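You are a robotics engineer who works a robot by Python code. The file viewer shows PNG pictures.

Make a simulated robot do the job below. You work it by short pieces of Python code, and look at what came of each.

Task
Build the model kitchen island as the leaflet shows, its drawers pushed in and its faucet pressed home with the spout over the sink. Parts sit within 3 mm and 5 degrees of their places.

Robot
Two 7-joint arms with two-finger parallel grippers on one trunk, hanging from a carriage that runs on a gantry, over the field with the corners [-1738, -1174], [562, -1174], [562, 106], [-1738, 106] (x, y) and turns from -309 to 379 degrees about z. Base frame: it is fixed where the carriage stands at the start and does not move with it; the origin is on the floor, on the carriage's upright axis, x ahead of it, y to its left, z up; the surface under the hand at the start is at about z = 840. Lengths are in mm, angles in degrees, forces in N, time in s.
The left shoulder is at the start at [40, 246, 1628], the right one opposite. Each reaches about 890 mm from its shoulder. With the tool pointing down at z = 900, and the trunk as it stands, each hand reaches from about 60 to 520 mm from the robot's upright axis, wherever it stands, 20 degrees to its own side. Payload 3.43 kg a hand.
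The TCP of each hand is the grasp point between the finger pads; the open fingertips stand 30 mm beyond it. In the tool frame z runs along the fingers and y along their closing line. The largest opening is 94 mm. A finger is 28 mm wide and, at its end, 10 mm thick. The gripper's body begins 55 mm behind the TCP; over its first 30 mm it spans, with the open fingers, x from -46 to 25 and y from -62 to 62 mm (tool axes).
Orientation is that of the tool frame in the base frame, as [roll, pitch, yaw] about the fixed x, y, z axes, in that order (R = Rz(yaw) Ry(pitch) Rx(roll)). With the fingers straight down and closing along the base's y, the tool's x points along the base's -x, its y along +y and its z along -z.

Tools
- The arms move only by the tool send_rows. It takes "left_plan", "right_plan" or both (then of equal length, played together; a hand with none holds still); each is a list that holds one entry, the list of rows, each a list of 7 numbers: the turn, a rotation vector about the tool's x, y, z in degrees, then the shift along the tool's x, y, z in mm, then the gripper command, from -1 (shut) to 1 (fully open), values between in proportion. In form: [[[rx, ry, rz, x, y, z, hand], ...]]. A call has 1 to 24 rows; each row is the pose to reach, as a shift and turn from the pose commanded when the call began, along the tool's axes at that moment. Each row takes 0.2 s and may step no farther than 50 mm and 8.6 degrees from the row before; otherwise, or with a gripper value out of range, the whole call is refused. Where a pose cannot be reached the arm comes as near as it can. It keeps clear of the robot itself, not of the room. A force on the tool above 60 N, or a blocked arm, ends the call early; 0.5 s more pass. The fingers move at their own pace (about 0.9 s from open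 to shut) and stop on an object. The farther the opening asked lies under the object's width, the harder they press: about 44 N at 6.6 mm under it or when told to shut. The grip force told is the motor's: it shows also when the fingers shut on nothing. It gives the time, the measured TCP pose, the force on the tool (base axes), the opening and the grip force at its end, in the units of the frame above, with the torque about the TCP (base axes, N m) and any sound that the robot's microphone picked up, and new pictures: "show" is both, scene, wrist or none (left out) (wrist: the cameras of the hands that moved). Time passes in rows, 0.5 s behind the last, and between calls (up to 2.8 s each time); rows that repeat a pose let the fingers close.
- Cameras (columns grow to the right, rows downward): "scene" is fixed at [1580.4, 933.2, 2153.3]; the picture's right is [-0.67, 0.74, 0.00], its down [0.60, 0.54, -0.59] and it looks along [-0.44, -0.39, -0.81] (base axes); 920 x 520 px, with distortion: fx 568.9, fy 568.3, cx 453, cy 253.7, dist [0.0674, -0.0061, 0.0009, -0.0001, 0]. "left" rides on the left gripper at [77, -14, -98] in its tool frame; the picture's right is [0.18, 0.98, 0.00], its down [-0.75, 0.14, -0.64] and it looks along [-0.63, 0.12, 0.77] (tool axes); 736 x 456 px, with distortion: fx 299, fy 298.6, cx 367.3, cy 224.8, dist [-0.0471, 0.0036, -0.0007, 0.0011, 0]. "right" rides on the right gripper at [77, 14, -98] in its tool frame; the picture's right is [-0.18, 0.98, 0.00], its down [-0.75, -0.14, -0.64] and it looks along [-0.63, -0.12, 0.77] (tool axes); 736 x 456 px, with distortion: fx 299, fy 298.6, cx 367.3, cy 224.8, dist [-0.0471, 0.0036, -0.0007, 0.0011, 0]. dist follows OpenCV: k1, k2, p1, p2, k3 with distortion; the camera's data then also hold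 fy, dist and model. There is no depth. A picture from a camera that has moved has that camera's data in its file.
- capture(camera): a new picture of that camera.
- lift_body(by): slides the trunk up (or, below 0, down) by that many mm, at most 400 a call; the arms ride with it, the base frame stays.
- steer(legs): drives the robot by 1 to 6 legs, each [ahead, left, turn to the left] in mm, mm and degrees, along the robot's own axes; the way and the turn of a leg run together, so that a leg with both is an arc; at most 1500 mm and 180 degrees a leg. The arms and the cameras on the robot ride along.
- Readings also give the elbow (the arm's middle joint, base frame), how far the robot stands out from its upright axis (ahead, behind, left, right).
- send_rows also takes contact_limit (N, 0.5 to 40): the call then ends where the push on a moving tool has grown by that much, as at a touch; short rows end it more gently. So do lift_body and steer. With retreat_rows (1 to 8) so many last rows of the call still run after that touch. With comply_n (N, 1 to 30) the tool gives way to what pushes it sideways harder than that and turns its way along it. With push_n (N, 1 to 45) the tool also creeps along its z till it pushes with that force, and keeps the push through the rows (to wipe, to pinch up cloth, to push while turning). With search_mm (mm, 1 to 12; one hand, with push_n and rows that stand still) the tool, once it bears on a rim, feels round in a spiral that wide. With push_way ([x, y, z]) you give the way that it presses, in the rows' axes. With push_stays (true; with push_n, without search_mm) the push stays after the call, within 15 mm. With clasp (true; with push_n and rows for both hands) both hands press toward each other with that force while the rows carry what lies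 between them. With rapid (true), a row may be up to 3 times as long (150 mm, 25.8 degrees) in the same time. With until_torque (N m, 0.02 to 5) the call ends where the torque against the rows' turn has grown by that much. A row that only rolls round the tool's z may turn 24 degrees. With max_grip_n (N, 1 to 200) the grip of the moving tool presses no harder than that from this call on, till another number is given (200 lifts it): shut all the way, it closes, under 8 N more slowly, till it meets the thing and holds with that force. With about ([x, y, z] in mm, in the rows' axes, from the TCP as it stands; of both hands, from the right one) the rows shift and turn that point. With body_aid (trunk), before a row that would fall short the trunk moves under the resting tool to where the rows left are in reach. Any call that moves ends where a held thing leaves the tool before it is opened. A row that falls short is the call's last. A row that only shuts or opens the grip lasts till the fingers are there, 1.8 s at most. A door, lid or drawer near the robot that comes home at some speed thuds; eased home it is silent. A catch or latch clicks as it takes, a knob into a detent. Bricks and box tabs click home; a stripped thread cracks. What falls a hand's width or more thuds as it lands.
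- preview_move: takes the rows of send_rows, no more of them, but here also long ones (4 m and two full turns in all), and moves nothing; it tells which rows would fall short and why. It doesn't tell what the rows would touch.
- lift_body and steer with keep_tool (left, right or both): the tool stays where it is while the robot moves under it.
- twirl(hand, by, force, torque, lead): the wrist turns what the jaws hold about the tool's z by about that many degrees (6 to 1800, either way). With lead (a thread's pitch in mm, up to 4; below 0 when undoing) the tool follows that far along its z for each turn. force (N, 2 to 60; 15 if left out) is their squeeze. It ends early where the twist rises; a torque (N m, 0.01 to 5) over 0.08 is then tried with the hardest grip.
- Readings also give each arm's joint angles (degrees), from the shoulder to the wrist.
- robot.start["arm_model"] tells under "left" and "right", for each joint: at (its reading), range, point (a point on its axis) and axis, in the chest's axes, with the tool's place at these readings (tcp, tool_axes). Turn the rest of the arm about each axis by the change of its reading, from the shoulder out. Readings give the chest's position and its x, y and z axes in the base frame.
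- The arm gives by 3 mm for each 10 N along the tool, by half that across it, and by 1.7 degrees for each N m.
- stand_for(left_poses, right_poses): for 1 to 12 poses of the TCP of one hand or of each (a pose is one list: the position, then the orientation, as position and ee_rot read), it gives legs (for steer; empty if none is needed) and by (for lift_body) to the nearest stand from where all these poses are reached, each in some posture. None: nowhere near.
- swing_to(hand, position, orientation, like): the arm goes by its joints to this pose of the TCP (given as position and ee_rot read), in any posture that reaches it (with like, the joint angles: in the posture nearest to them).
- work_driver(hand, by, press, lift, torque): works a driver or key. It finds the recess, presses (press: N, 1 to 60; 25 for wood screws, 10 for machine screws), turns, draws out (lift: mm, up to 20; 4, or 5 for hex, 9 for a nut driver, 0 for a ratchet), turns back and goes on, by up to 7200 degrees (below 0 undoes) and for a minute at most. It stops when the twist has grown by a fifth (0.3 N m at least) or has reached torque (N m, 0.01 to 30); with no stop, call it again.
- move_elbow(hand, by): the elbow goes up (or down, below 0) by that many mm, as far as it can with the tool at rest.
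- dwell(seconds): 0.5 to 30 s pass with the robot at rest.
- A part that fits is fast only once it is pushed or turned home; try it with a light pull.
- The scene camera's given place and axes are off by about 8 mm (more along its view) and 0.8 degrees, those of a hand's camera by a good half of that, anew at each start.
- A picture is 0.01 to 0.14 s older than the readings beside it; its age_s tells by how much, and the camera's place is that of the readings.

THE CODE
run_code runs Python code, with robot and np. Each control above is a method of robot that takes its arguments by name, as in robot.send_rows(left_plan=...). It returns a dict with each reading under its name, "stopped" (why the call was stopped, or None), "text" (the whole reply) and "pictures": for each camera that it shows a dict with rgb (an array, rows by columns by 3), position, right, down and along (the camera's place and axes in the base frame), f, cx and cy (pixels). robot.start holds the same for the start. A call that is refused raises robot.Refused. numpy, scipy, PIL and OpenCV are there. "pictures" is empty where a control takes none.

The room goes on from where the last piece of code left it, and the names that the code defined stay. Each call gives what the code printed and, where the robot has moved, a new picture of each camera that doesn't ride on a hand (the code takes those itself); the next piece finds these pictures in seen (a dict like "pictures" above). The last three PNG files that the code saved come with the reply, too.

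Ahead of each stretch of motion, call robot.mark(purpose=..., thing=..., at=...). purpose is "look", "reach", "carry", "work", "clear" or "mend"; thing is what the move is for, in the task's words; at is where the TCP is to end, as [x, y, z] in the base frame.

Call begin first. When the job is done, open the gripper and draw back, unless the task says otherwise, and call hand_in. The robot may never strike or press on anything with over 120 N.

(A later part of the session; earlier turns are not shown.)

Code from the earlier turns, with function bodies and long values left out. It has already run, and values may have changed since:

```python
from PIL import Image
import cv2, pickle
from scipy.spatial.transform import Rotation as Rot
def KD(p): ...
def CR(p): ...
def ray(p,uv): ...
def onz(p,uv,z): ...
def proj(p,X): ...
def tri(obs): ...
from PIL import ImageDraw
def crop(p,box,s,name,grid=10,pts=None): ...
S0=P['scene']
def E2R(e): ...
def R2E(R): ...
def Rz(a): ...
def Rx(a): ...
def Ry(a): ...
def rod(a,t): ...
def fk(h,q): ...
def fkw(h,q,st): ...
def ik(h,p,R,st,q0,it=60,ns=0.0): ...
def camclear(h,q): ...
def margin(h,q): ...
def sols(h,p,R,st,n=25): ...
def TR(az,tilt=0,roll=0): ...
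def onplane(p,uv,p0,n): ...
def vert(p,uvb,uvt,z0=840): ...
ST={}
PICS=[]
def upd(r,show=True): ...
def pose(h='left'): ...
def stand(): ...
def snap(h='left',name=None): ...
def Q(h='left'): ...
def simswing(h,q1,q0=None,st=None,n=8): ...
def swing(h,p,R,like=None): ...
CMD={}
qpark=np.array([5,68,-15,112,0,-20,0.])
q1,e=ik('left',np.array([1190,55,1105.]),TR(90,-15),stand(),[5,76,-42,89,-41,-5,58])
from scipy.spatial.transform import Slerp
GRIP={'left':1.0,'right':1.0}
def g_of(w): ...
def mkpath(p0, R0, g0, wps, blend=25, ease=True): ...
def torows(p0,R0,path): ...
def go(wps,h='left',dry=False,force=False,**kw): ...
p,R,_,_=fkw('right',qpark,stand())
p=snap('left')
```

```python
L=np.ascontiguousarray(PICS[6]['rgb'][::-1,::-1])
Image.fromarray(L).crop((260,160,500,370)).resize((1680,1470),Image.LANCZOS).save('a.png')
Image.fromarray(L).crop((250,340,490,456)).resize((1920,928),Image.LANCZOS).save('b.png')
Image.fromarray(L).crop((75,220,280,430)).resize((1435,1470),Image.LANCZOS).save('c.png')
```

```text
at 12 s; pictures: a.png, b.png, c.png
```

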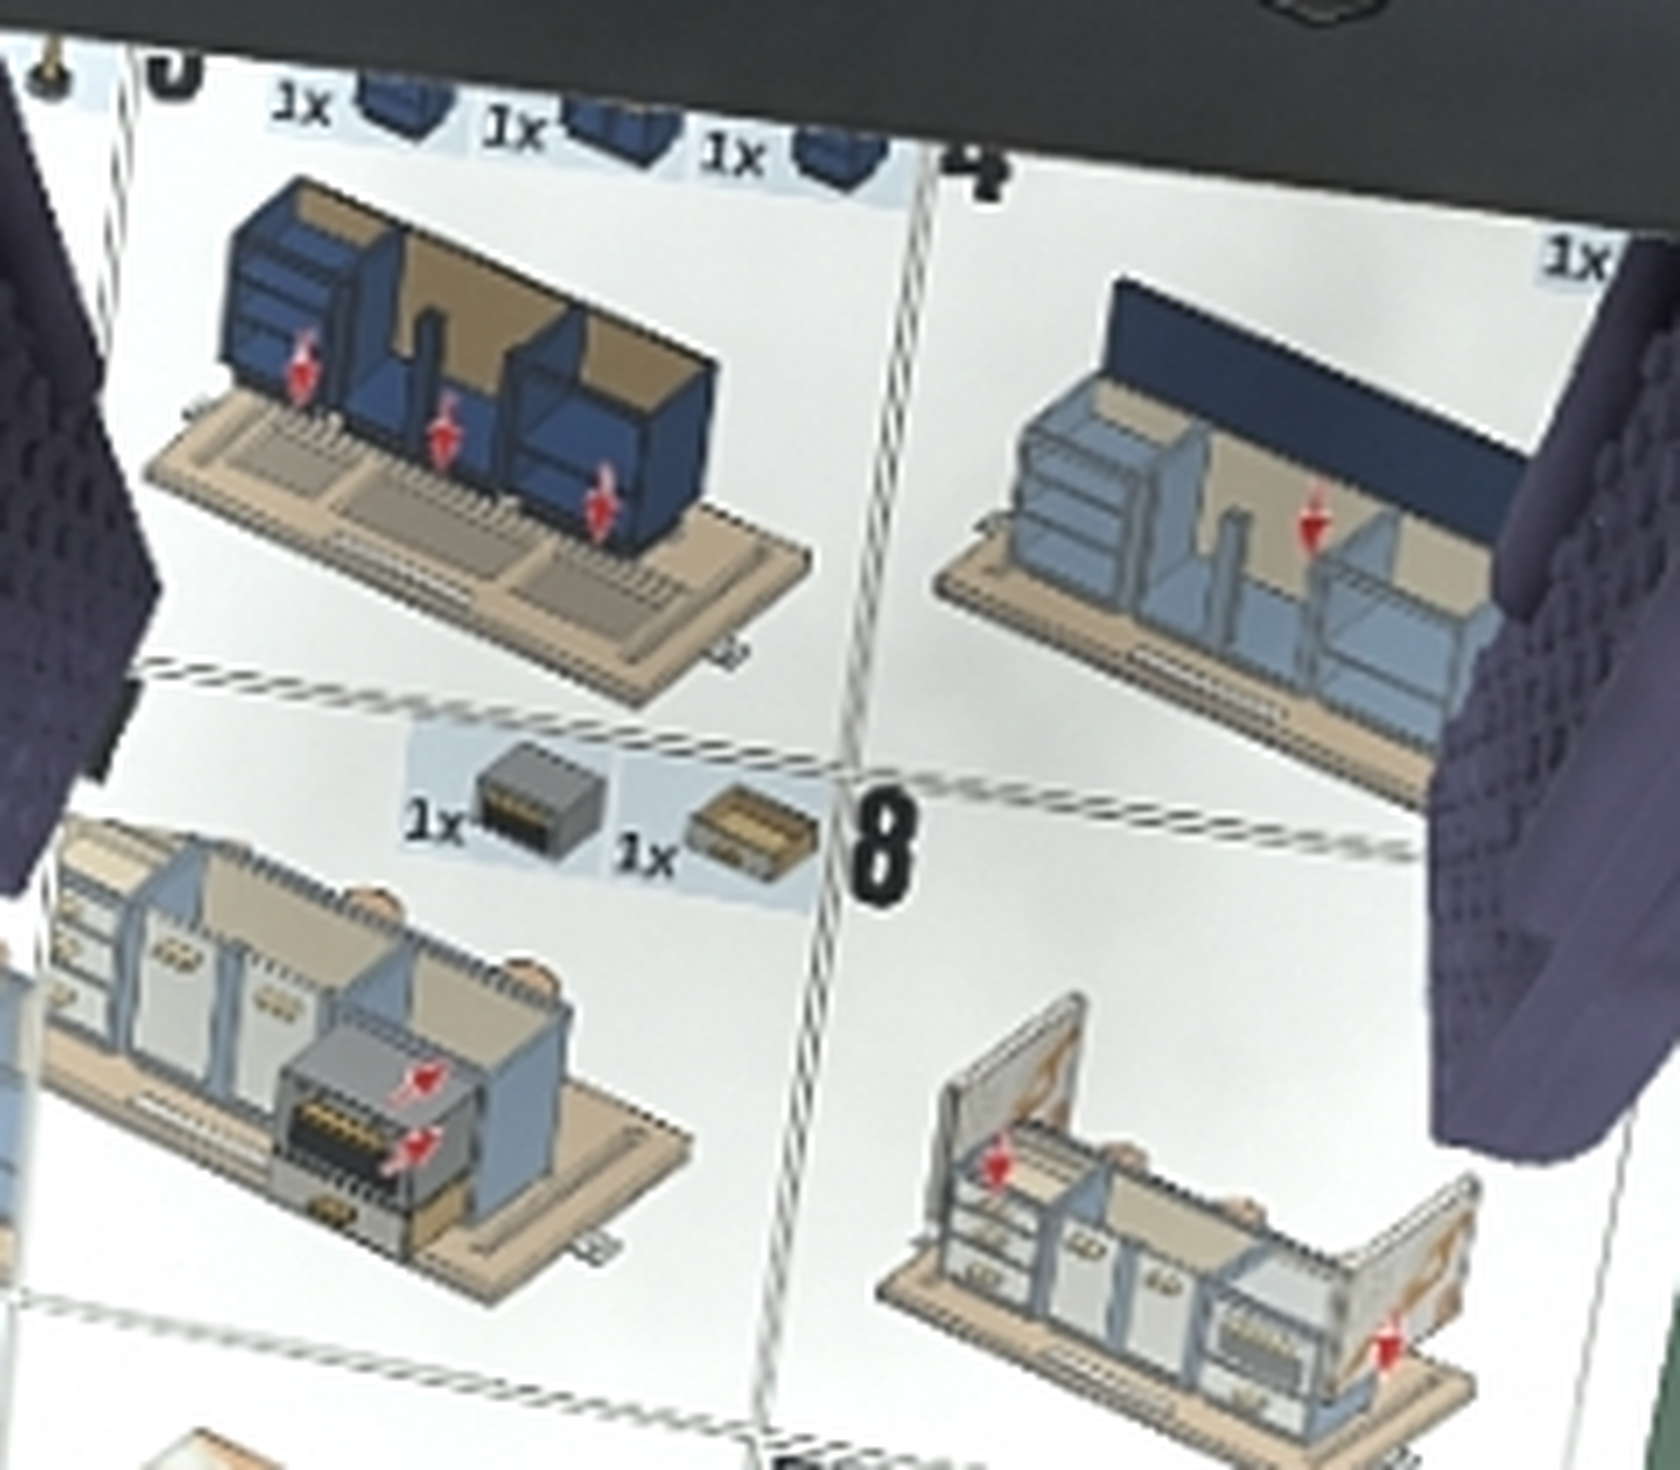

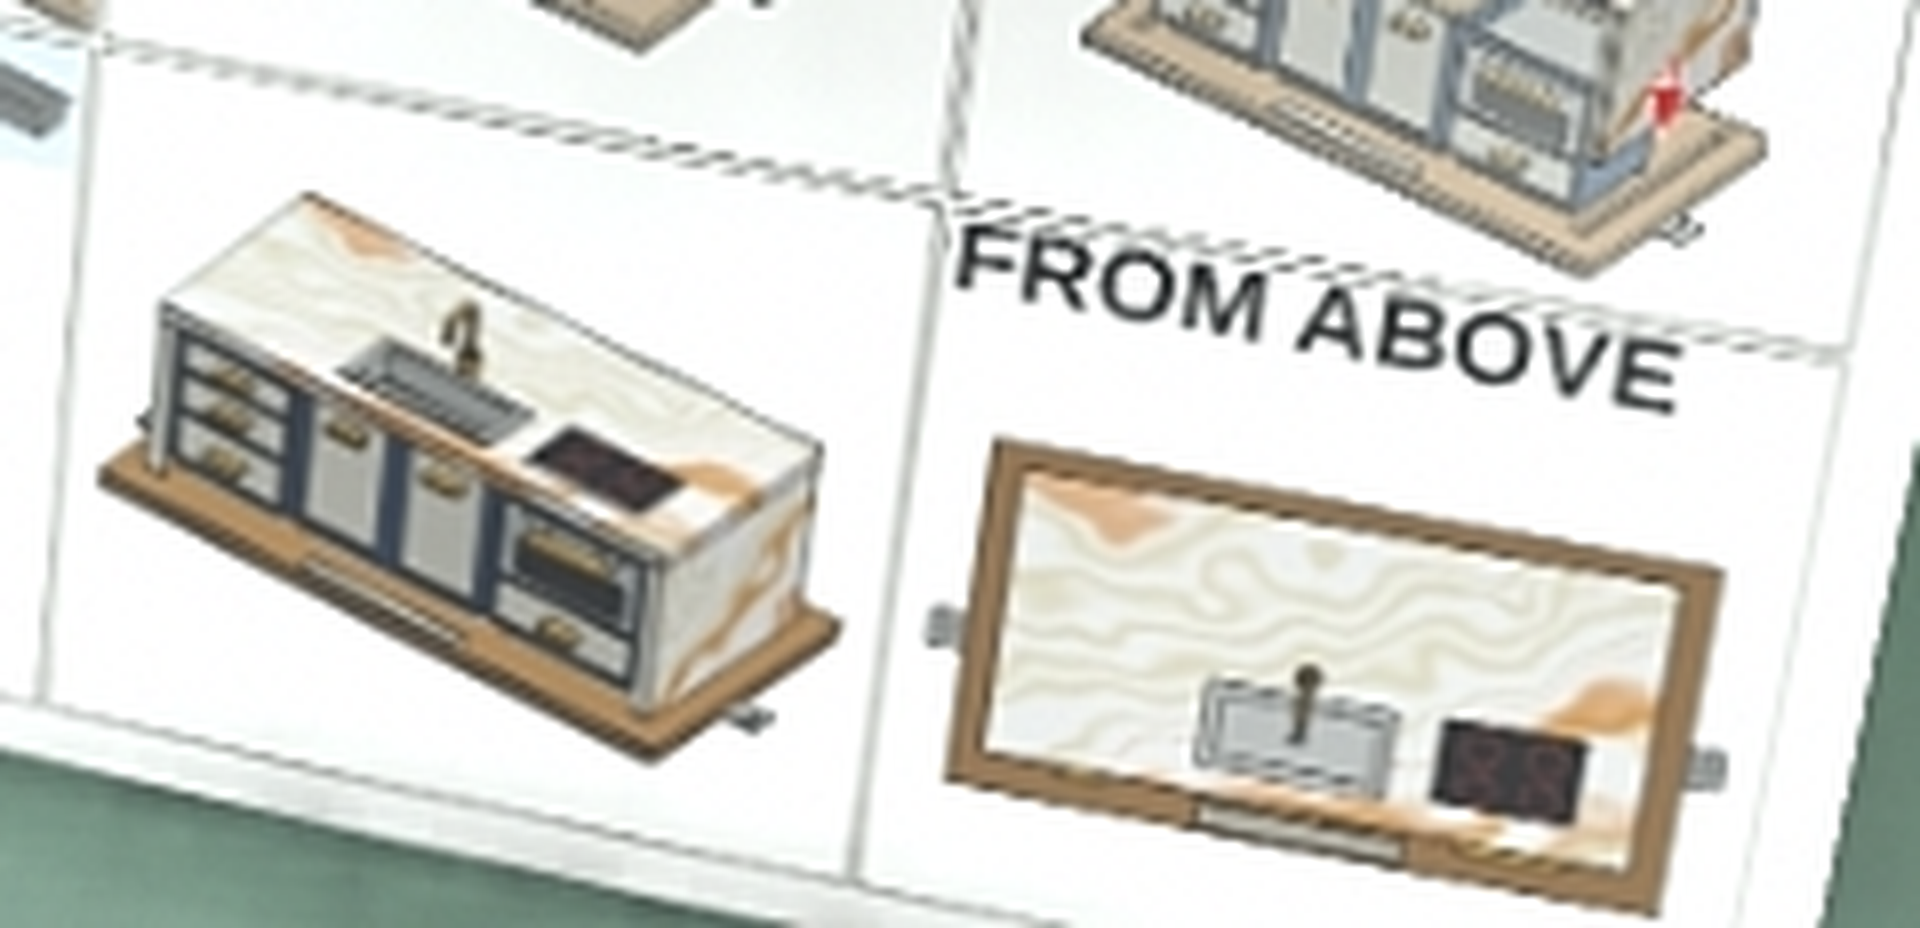

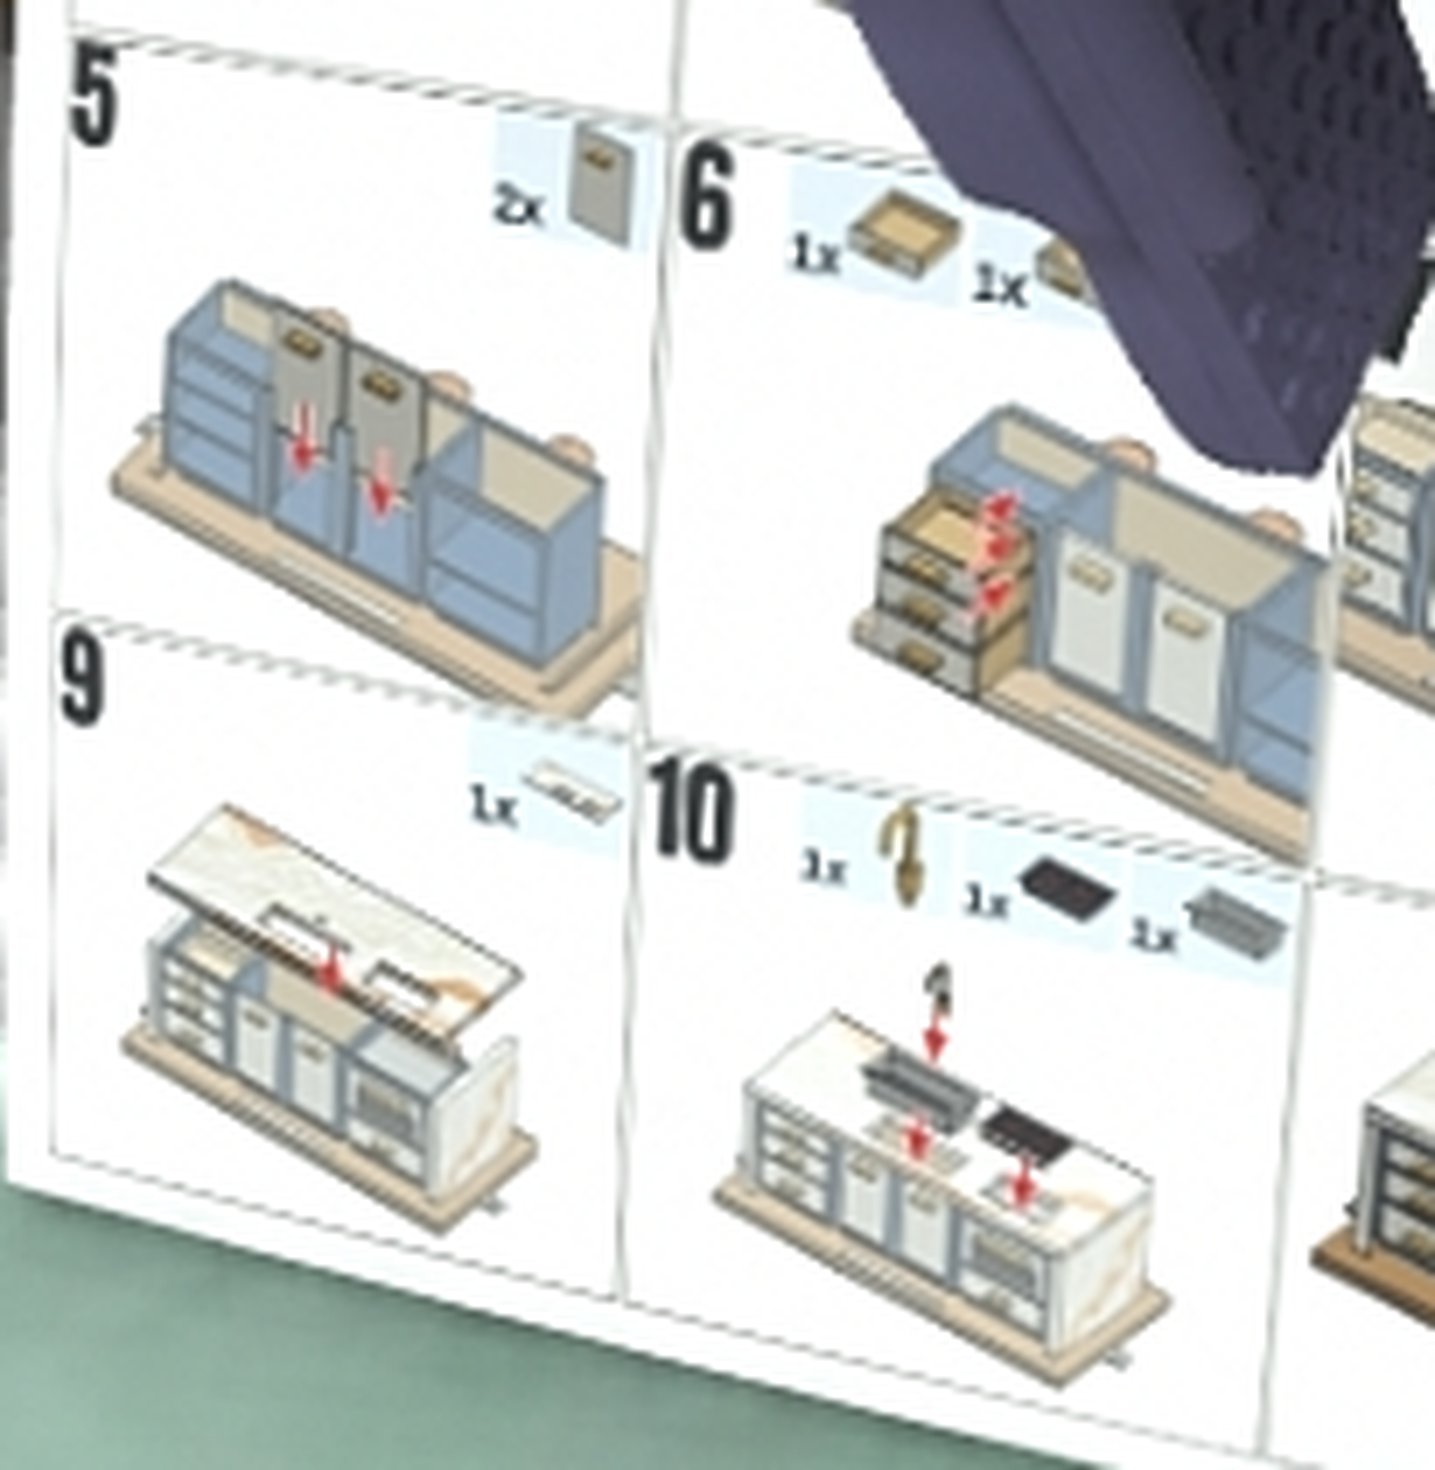

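```python
st=stand(); st2=(*st[:3],1340.)
Rg=TR(12,25); G=np.array([1356,313,926.]); pre=G-110*Rg[:,2]
for s in sols('left',pre,Rg,st2,14)[:6]: print(round(s[0]),s[1],s[2])
q1,e=ik('left',pre,Rg,st2,[10,85,-65,75,-20,0,-30]);print(q1,e,fkw('left',q1,st2)[2][3])
simswing('left',q1)
```

```text
29 [ 75.4 118.4 -96.5 101.8 -55.1 -17.7 -36.2] [ 998.4  454.7 1370.5]
27 [ 22.4 120.4 -74.1 104.5 -29.1  -6.9 -19.6] [1034.9  379.9 1477.9]
26 [ 95.9  28.  104.8 101.4  57.5 -19.   35.4] [1093.9   31.4 1361.4]
23 [  1.  124.5 -67.3 105.3 -15.8  -4.2 -11.2] [1052.9  324.9 1508.2]
15 [-23.7 131.6 -63.4 105.6   2.9  -3.1   0.7] [1074.9  238.7 1521.1]
14 [-28.3 133.1 -63.2 105.5   6.8  -3.3   3.2] [1078.7  220.6 1519.3]
[  8.4 122.9 -69.4 105.1 -20.7  -5.  -14.3] 0.041860987220301515 [1046.4  346.  1499.1]
0.0 tcp [1191.1   51.2 1103.4] z [-0.0, -0.26, -0.97] elb [ 829.2   99.8 1301.2] cc 138
0.12 tcp [1331.8   30.9 1232.5] z [0.44, -0.14, -0.89] elb [ 907.6  143.3 1311.2] cc 140
0.25 tcp [1398.6  -24.4 1360.9] z [0.75, -0.16, -0.64] elb [ 976.4  188.5 1342.5] cc 144
0.38 tcp [1402.2  -95.5 1439.9] z [0.87, -0.3, -0.4] elb [1032.4  232.5 1392.3] cc 148
0.5 tcp [1373.1 -146.6 1445.5] z [0.82, -0.47, -0.31] elb [1072.8  272.4 1457.1] cc 154
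0.62 tcp [1344.4 -139.8 1390.4] z [0.71, -0.57, -0.41] elb [1095.7  305.9 1533.4] cc 161
0.75 tcp [1333.   -53.4 1318.5] z [0.6, -0.5, -0.62] elb [1099.4  330.7 1617.1] cc 169
0.88 tcp [1330.8  106.  1281.9] z [0.52, -0.26, -0.82] elb [1083.1  344.7 1703.7] cc 177
1.0 tcp [1310.5  303.3 1313.9] z [0.41, 0.09, -0.91] elb [1046.4  346.  1787.3] cc 184
at 12 s; pictures: none, as the robot has not moved
```

```python
def fam(h,p,R,st,n=24,sep=15):
    out=[]
    for s in sols(h,p,R,st,n):
        if s[3]>82 and all(np.abs(s[1]-o[1]).max()>sep for o in out): out.append(s)
    return out
for zc in [1400,1340]:
  st2=(*st[:3],zc)
  for nm,G,Rg in [('s2',[1356,313,926.],TR(180,-25)),('s1',[1488,308,926.],TR(185,-35)),('s3',[1485,470,926.],TR(200,-38))]:
    print(zc,nm)
    for s in fam('left',np.array(G),Rg,st2)[:4]: print('   ',round(s[0]),s[1],s[2],round(s[3]))
```

```text
1400 s2
    42 [ 29.4  18.6  87.5  73.9  40.  -65.6 -73.2] [ 987.4  120.7 1129.5] 147
    42 [  5.6  18.5  78.4  76.9 -19.6 -71.4   0.8] [ 928.3  222.4 1090.5] 118
    40 [ 22.3  16.8  83.4  76.   27.5 -70.  -55. ] [ 963.5  143.1 1109.5] 132
    39 [ 15.5  16.2  81.   77.5  10.3 -72.3 -34.1] [ 943.6  170.  1096. ] 120
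1400 s1
    39 [ 17.2  37.8  68.7  40.8  -2.4 -47.   -6.8] [1033.7  227.2 1164.5] 147
    38 [ 10.6  41.   60.4  39.9 -12.7 -45.1  12.1] [1031.6  255.5 1169. ] 151
    36 [ 34.2  37.   87.8  38.3  20.2 -41.4 -50.3] [1060.8  175.9 1192.2] 159
    36 [ 20.   75.9 -64.3  38.2 -20.6   2.  128.6] [1095.9  302.1 1301.4] 186
1400 s3
1340 s2
    35 [ 18.   18.3  76.2  83.7  32.2 -80.1 -52. ] [ 960.2  163.5 1045.3] 119
    35 [  7.7  19.9  81.   84.1 -29.  -80.4   7.4] [ 939.6  217.7 1035.3] 108
    34 [ 10.2  18.2  80.   85.4 -13.6 -81.4  -7.7] [ 938.9  200.7 1033.6] 104
    33 [ 24.6  20.3  77.3  80.4  51.5 -76.1 -74.3] [ 985.1  142.5 1063.5] 138
1340 s1
    52 [ 17.5  35.3  69.6  54.2  -0.8 -58.1  -9. ] [1026.1  218.3 1095.5] 134
    52 [ 11.1  38.   65.4  53.5 -12.5 -56.9   8.5] [1022.1  248.1 1097.5] 137
    50 [ 30.6  33.6  77.8  52.4  20.3 -54.7 -41.3] [1046.3  169.7 1114.9] 143
    49 [  1.3  44.8  56.4  50.8 -28.3 -50.5  35.7] [1026.1  294.5 1118.5] 153
1340 s3
    34 [  7.1  48.5  79.4  35.8  -3.4 -46.6   0.9] [1044.7  295.6 1140.6] 148
    33 [  0.6  50.3  73.7  34.7 -12.5 -44.7  16.8] [1039.9  315.7 1146.7] 153
    32 [ 19.9  48.6  89.5  34.4  13.6 -44.3 -29. ] [1064.2  263.2 1151.4] 151
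    31 [-17.3  80.9 -31.8  32.6 -20.5   7.4 137.3] [1082.1  346.9 1265.3] 183
at 12 s; pictures: none, as the robot has not moved
```

```python
Rg=TR(180,-25); G=np.array([1356,313,926.]); pre=G-110*Rg[:,2]
robot.mark(purpose='reach',thing='stool 1',at=list(pre))
go([dict(p=pre+[0,0,200],R=Rg,g=g_of(76))])
snap('left','a.png')
r=upd(robot.lift_body(by=-200)); print(stand(),ST['right_position'],ST['right_elbow'])
snap('left','l.png');
```

```text
t 15.6 stopped: None | L [1307.4, 314.5, 1224.0] [180.0, 25.0, -180.0] F [0.6, 0.1, 0.3] w 80.9 0.1 q [13.3, 12.1, 75.4, 95.6, 36.9, -85.7, -54.7] elb [919.5, 167.7, 1313.2]
    left joints allow a turn about the tool's z of : [280.0, -360.0]
pic 7 left
t 18.6 stopped: None | L [1305.5, 314.5, 1026.1] [179.9, 25.0, -180.0] F [0.0, -0.3, 0.9] w 76.2 0.1 q [13.5, 12.6, 74.7, 95.3, 41.2, -85.7, -58.4] elb [923.8, 167.8, 1116.5]
(557.9, 99.8, np.float64(-60.24588042846626), 1428.1) [509.8, -625.3, 1256.7] [118.2, -246.7, 1291.8]
pic 8 left
at 19 s; pictures: scene, a.png, l.png
```

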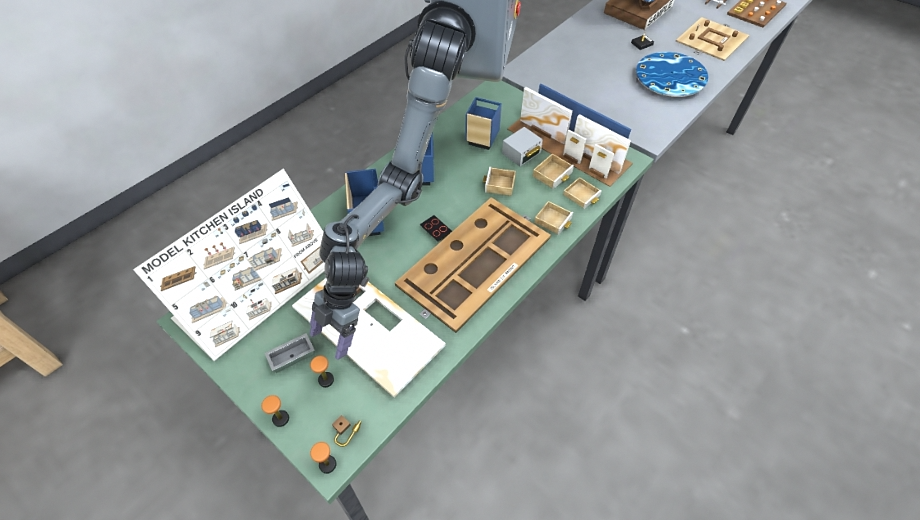

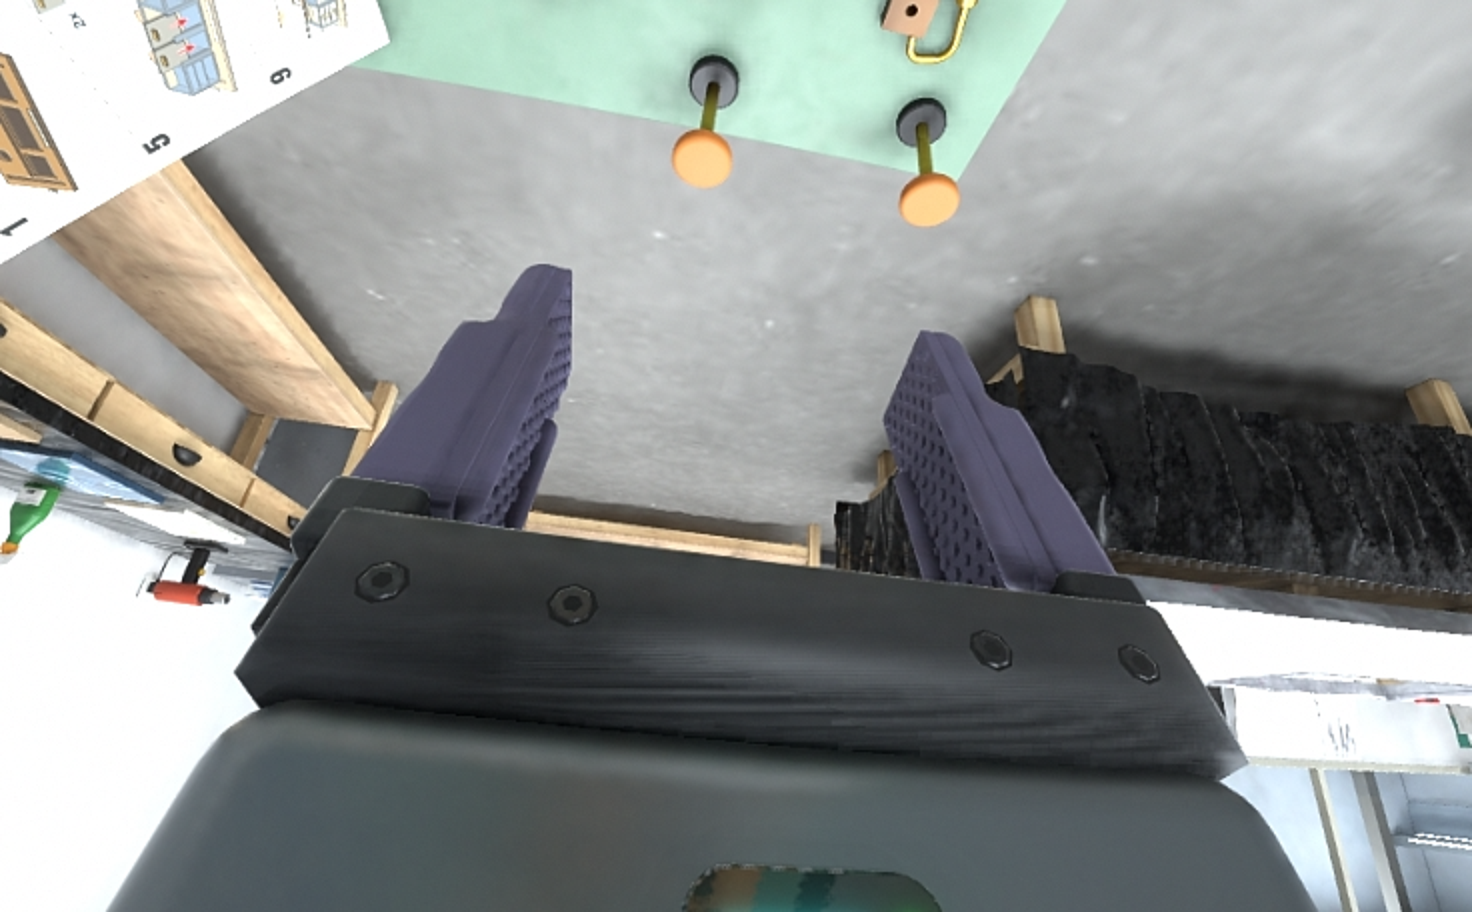

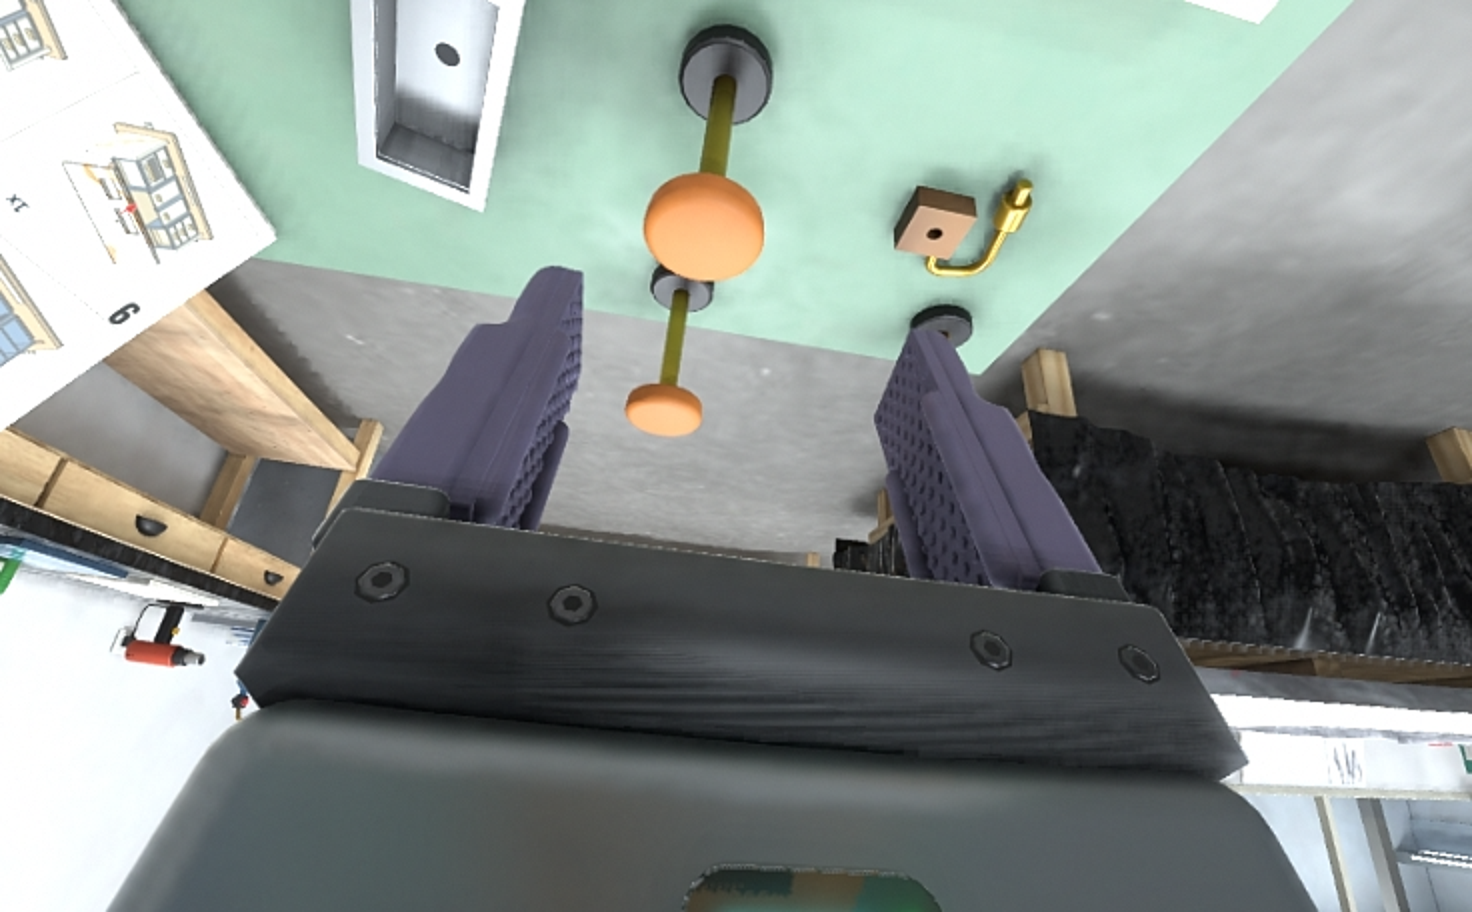

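```python
h2=lambda u,v:np.array([(u+.5)/2-.5,(v+.5)/2-.5])
p7,p8=PICS[7],PICS[8]
def blob(p,uv,mask):
    n,lab,stt,cen=cv2.connectedComponentsWithStats(mask.astype(np.uint8)); k=lab[int(round(uv[1])),int(round(uv[0]))]
    return cen[k],stt[k]
def orange(p):
    a=p['rgb'].astype(int); return (a[...,0]-a[...,2]>70)&(a[...,0]-a[...,1]>35)
o={}
for nm,lst in dict(s2=[(p8,h2(703,226)),(S0,(318.5,363))],s1=[(p8,h2(663,408)),(p7,h2(702,157)),(S0,(270,403))],s3=[(p7,h2(929,199)),(S0,(319.5,451))]).items():
    obs=[]
    for p,uv in lst:
        c,s=blob(p,uv,orange(p)); obs.append((p,c)); print(nm,c,s)
    print(nm,tri(obs))
print('s1 hand only',tri([(p8,blob(p8,h2(663,408),orange(p8))[0]),(p7,blob(p7,h2(702,157),orange(p7))[0])]))
print('feet',onz(p8,h2(726,75),844),onz(p8,h2(682,287),844),onz(p7,h2(714,82),844),onz(p7,h2(921,121),844))
print('corner',tri([(p8,h2(276,237)),(p7,h2(390,42))]),tri([(p8,h2(977,376)),(p7,h2(958,180))]),tri([(p8,h2(934,233)),(p7,h2(911,10))]))
crop(p8,(300,0,540,230),6,'a.png',10)
```

```text
s2 [351.7 113.3] [ 322   86   60   54 2527]
s2 [319. 364.] [311 356  17  17 232]
s2 (array([1356.4,  306.6,  917.9]), [array([ 4.5, -1.9]), array([-1.4, -0.6])])
s1 [331.8 204.6] [313 192  38  26 767]
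s1 [350.7  78.6] [336  65  30  28 666]
s1 [270.8 404.2] [262 396  19  18 265]
s1 (array([1489.5,  300.2,  920.5]), [array([ 2.2, -3.1]), array([2.1, 1.4]), array([-2. , -1.7])])
s3 [464.1  99.2] [450  87  30  25 588]
s3 [320.  451.8] [311 442  19  20 307]
s3 (array([1485.2,  466.4,  917.3]), [array([ 1.1, -0.6]), array([-0.8, -0.1])])
s1 hand only (array([1480.7,  297.7,  929.5]), [array([-0.6, -0.1]), array([0.5, 0.1])])
feet [1348.1  303.8  844. ] [1482.2  298.2  844. ] [1481.1  297.3  844. ] [1476.4  459.8  844. ]
corner (array([1500.3,   53. ,  841.1]), [array([-0.1, -0.1]), array([0.1, 0.1])]) (array([1521.8,  512.9,  842.7]), [array([ 1.1, -0.1]), array([-0.9,  0.2])]) (array([1397.6,  416.4,  853.9]), [array([-0.3,  0.1]), array([ 0.2, -0. ])])
at 19 s; pictures: a.png
```

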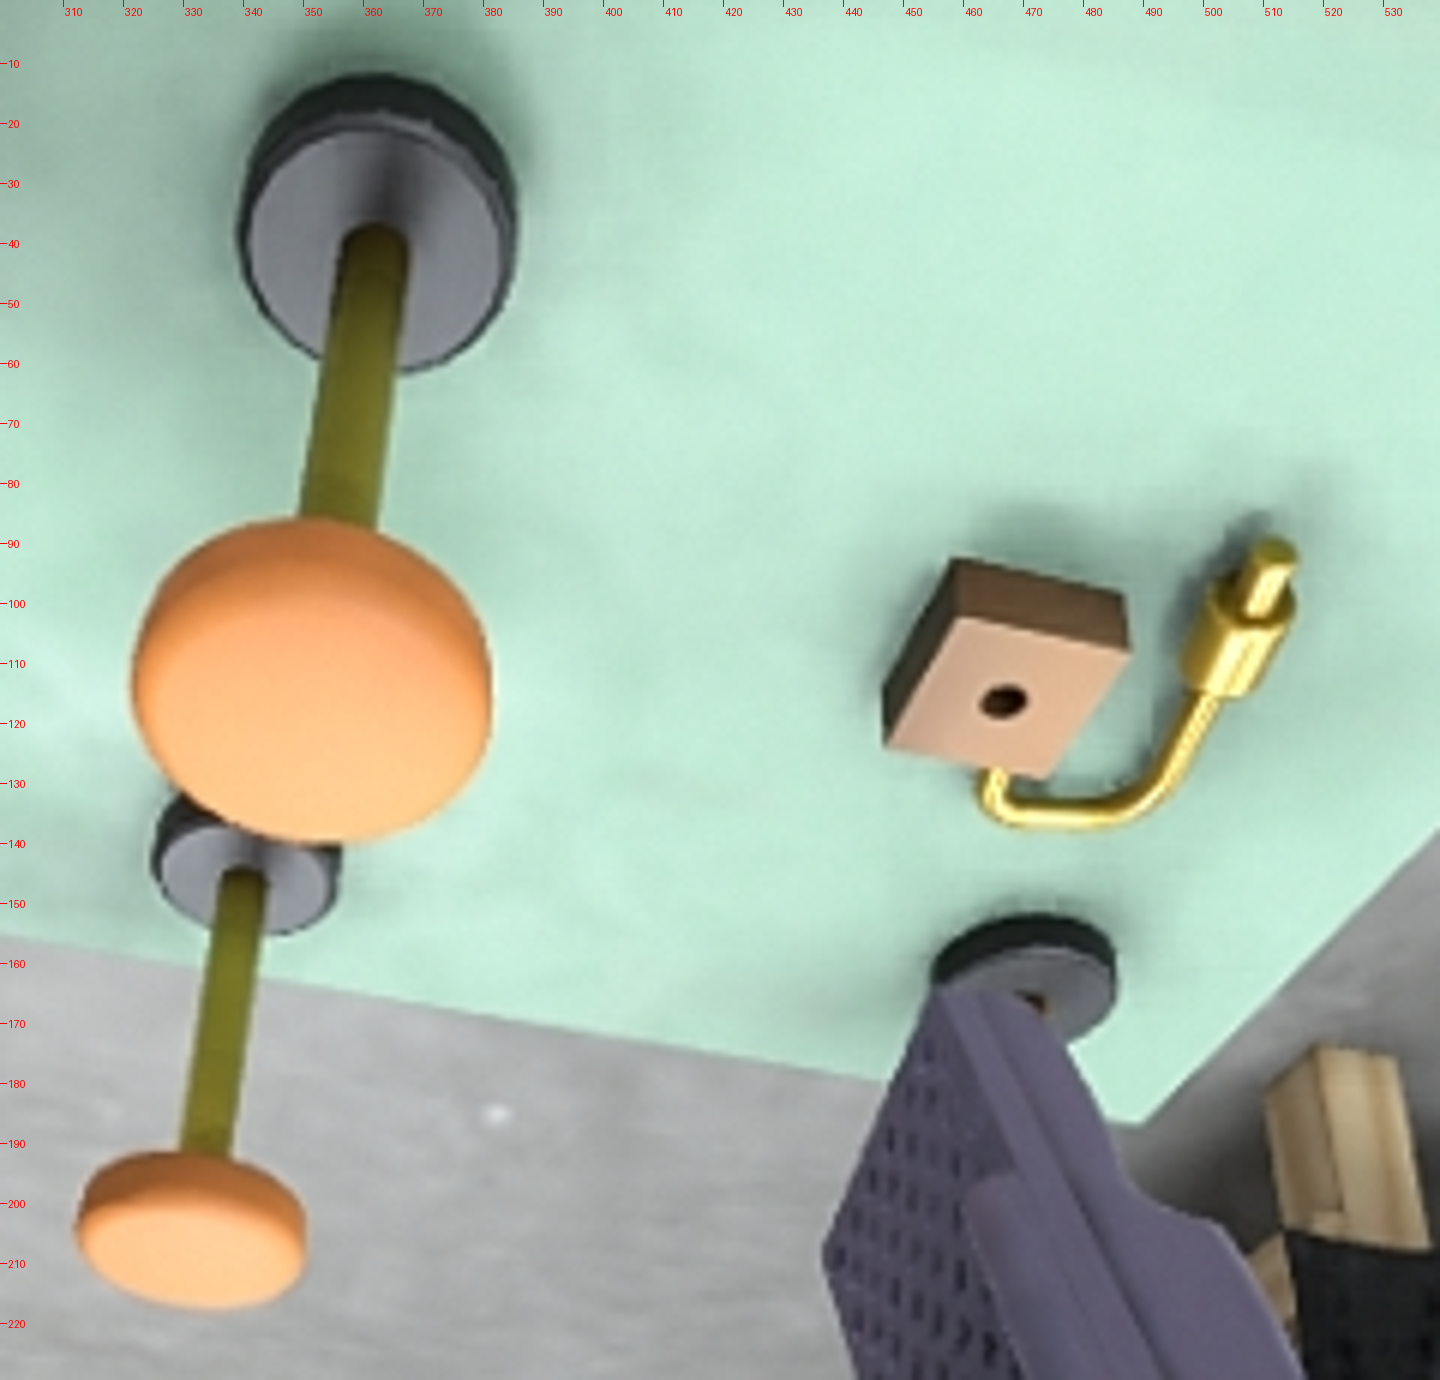

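```python
from scipy.optimize import least_squares
CAL={'left':np.zeros(6),'right':np.zeros(6),'scene':np.zeros(6)}
PCOR={}
def cal(p,d=None,pc=None):
    c=p.get('cam','scene'); d=CAL[c] if d is None else d
    R=CR(p).T; U,_,Vt=np.linalg.svd(R); R=U@Vt
    pos=np.array(p['position'])+R@d[:3]; R2=R@Rot.from_rotvec(np.radians(d[3:])).as_matrix()
    if pc is not None:
        t=p['tcp'][0]; Rc=Rot.from_rotvec(np.radians(pc[3:])).as_matrix(); pos=t+Rc@(pos-t)+pc[:3]; R2=Rc@R2
    q=dict(p); q.update(position=pos,right=R2[:,0],down=R2[:,1],along=R2[:,2]); return q
S0=dict(S0);S0['cam']='scene'
OBS=[]  # (pic, name, uv)
def add2(i,**kw):
    for k,v in kw.items(): OBS.append((i,k,h2(*v)))
def add1(i,**kw):
    for k,v in kw.items(): OBS.append((i,k,np.array(v,float)))
def pic(i): return S0 if i=='S' else PICS[i]
def sheet(items,name,r=10,s=9,cols=8):
    W=(2*r+1)*s; rows=(len(items)+cols-1)//cols; im=Image.new('RGB',(cols*(W+4),rows*(W+4)),'white'); d=ImageDraw.Draw(im)
    for k,(i,n,uv) in enumerate(items):
        rgb=pic(i)['rgb'] if not isinstance(i,dict) else i['rgb']
        M=np.array([[1/s,0,uv[0]-(W-1)/2/s],[0,1/s,uv[1]-(W-1)/2/s]])
        a=cv2.warpAffine(rgb,M,(W,W),flags=cv2.INTER_CUBIC|cv2.WARP_INVERSE_MAP)
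        x,y=(k%cols)*(W+4),(k//cols)*(W+4); im.paste(Image.fromarray(a),(x,y)); c=(W-1)/2
        d.ellipse([x+c-2,y+c-2,x+c+2,y+c+2],outline=(255,0,255)); d.text((x+2,y+2),f'{i if not isinstance(i,dict) else ""} {n}',fill=(255,0,0))
    im.save(name)
add2(2,ck1=(301,12),ck2=(447,55),ck3=(445,153),ck4=(307,115),h2=(529,131),sr1=(652,50),sr2=(773,73),sr3=(732,285),sr4=(633,270),dr1=(631,292),dr2=(727,308),dr3=(712,388),dr4=(624,375),or4=(655,14),or3=(780,41),bfl=(752,437),sl2=(727,402),sl3=(725,414),lf1=(275,393),tab=(634,425))
add2(3,h1=(1013,98),dr1=(1158,39),dr2=(1305,15),dr3=(1258,168),dr4=(1131,188),bbl=(927,279),bfl=(1305,232),sl1=(955,234),sl4=(955,253),sl3=(1277,199),sl2=(1280,183),ct1=(718,398),ct2=(1303,315),cc1=(783,422),cc2=(886,409),cc3=(887,458),cc4=(790,472),lf1=(663,381),lfb=(426,419),cb1=(215,267),cb2=(216,43))
add2(4,ct1=(967,213),ct4=(1112,376),cc1=(1046,198),cc2=(1158,101),cc3=(1194,157),cc4=(1085,244),sc1=(1215,44),sc4=(1248,104),fh=(1348,56),lf1=(902,238),lfb=(729,406),sk3=(1324,398),sk4=(1251,417),sk2=(1327,282),sk1=(1245,313),drain=(1266,338),cb2=(469,131),cb3=(830,266),cb4=(815,59))
add2(5,lfb=(1262,196))
add2(7,lf2=(390,42),bh=(911,10),tc=(958,180))
add2(8,lf2=(276,237),bh=(934,233),tc=(977,376),sk4=(359,163),sk3=(483,212),drain=(447,54),ct3=(1260,23))
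add1(7,se1=(350.7,78.6),se3=(464.1,99.2)); add1(8,se1=(331.8,204.6),se2=(351.7,113.3)); add1('S',se2=(319,364),se1=(270.8,404.2),se3=(320,451.8))
add1(6,lf2=(735-(188+.5)/2.5+.5,455-(972+.5)/2.5+.5))
sb=lambda u,v:(330+(u+.5)/6-.5,150+(v+.5)/6-.5); sc_=lambda u,v:(230+(u+.5)/6-.5,250+(v+.5)/6-.5)
add1('S',h1=sb(605,711),h2=sb(760,571),ck1=sb(625,391),ck4=sb(540,446),dr1=sb(739,773),dr2=sb(854,856),dr3=sb(746,962),dr4=sb(633,873),sr1=sb(947,577),sr2=sb(1062,656),sr3=sb(879,833),sr4=sb(768,749),or4=sb(974,556),or3=sb(1085,633),bbl=sb(389,798),bfl=sb(755,1084),ct1=sc_(686,77),ct2=sc_(1296,561),ct3=sc_(988,884),ct4=sc_(371,335),fh=sc_(849,447),bh=sc_(665,1042),drain=sc_(371,635),lf1=sc_(661,47),cc1=sc_(707,158),cc2=sc_(814,245),cc3=sc_(737,314),cc4=sc_(628,224),sc1=sc_(877,290),sc4=sc_(802,356),sk4=sc_(208,621),sk3=sc_(253,724),sk2=sc_(511,601),sk1=sc_(460,500),lf2=(214,360.5),tc=(329,500.5))
sheet([o for o in OBS if o[0] in(2,3,5,6)],'a.png');sheet([o for o in OBS if o[0] in(4,7,8)],'b.png');sheet([o for o in OBS if o[0]=='S'],'c.png',r=7,s=12)
```

```text
at 19 s; pictures: a.png, b.png, c.png
```

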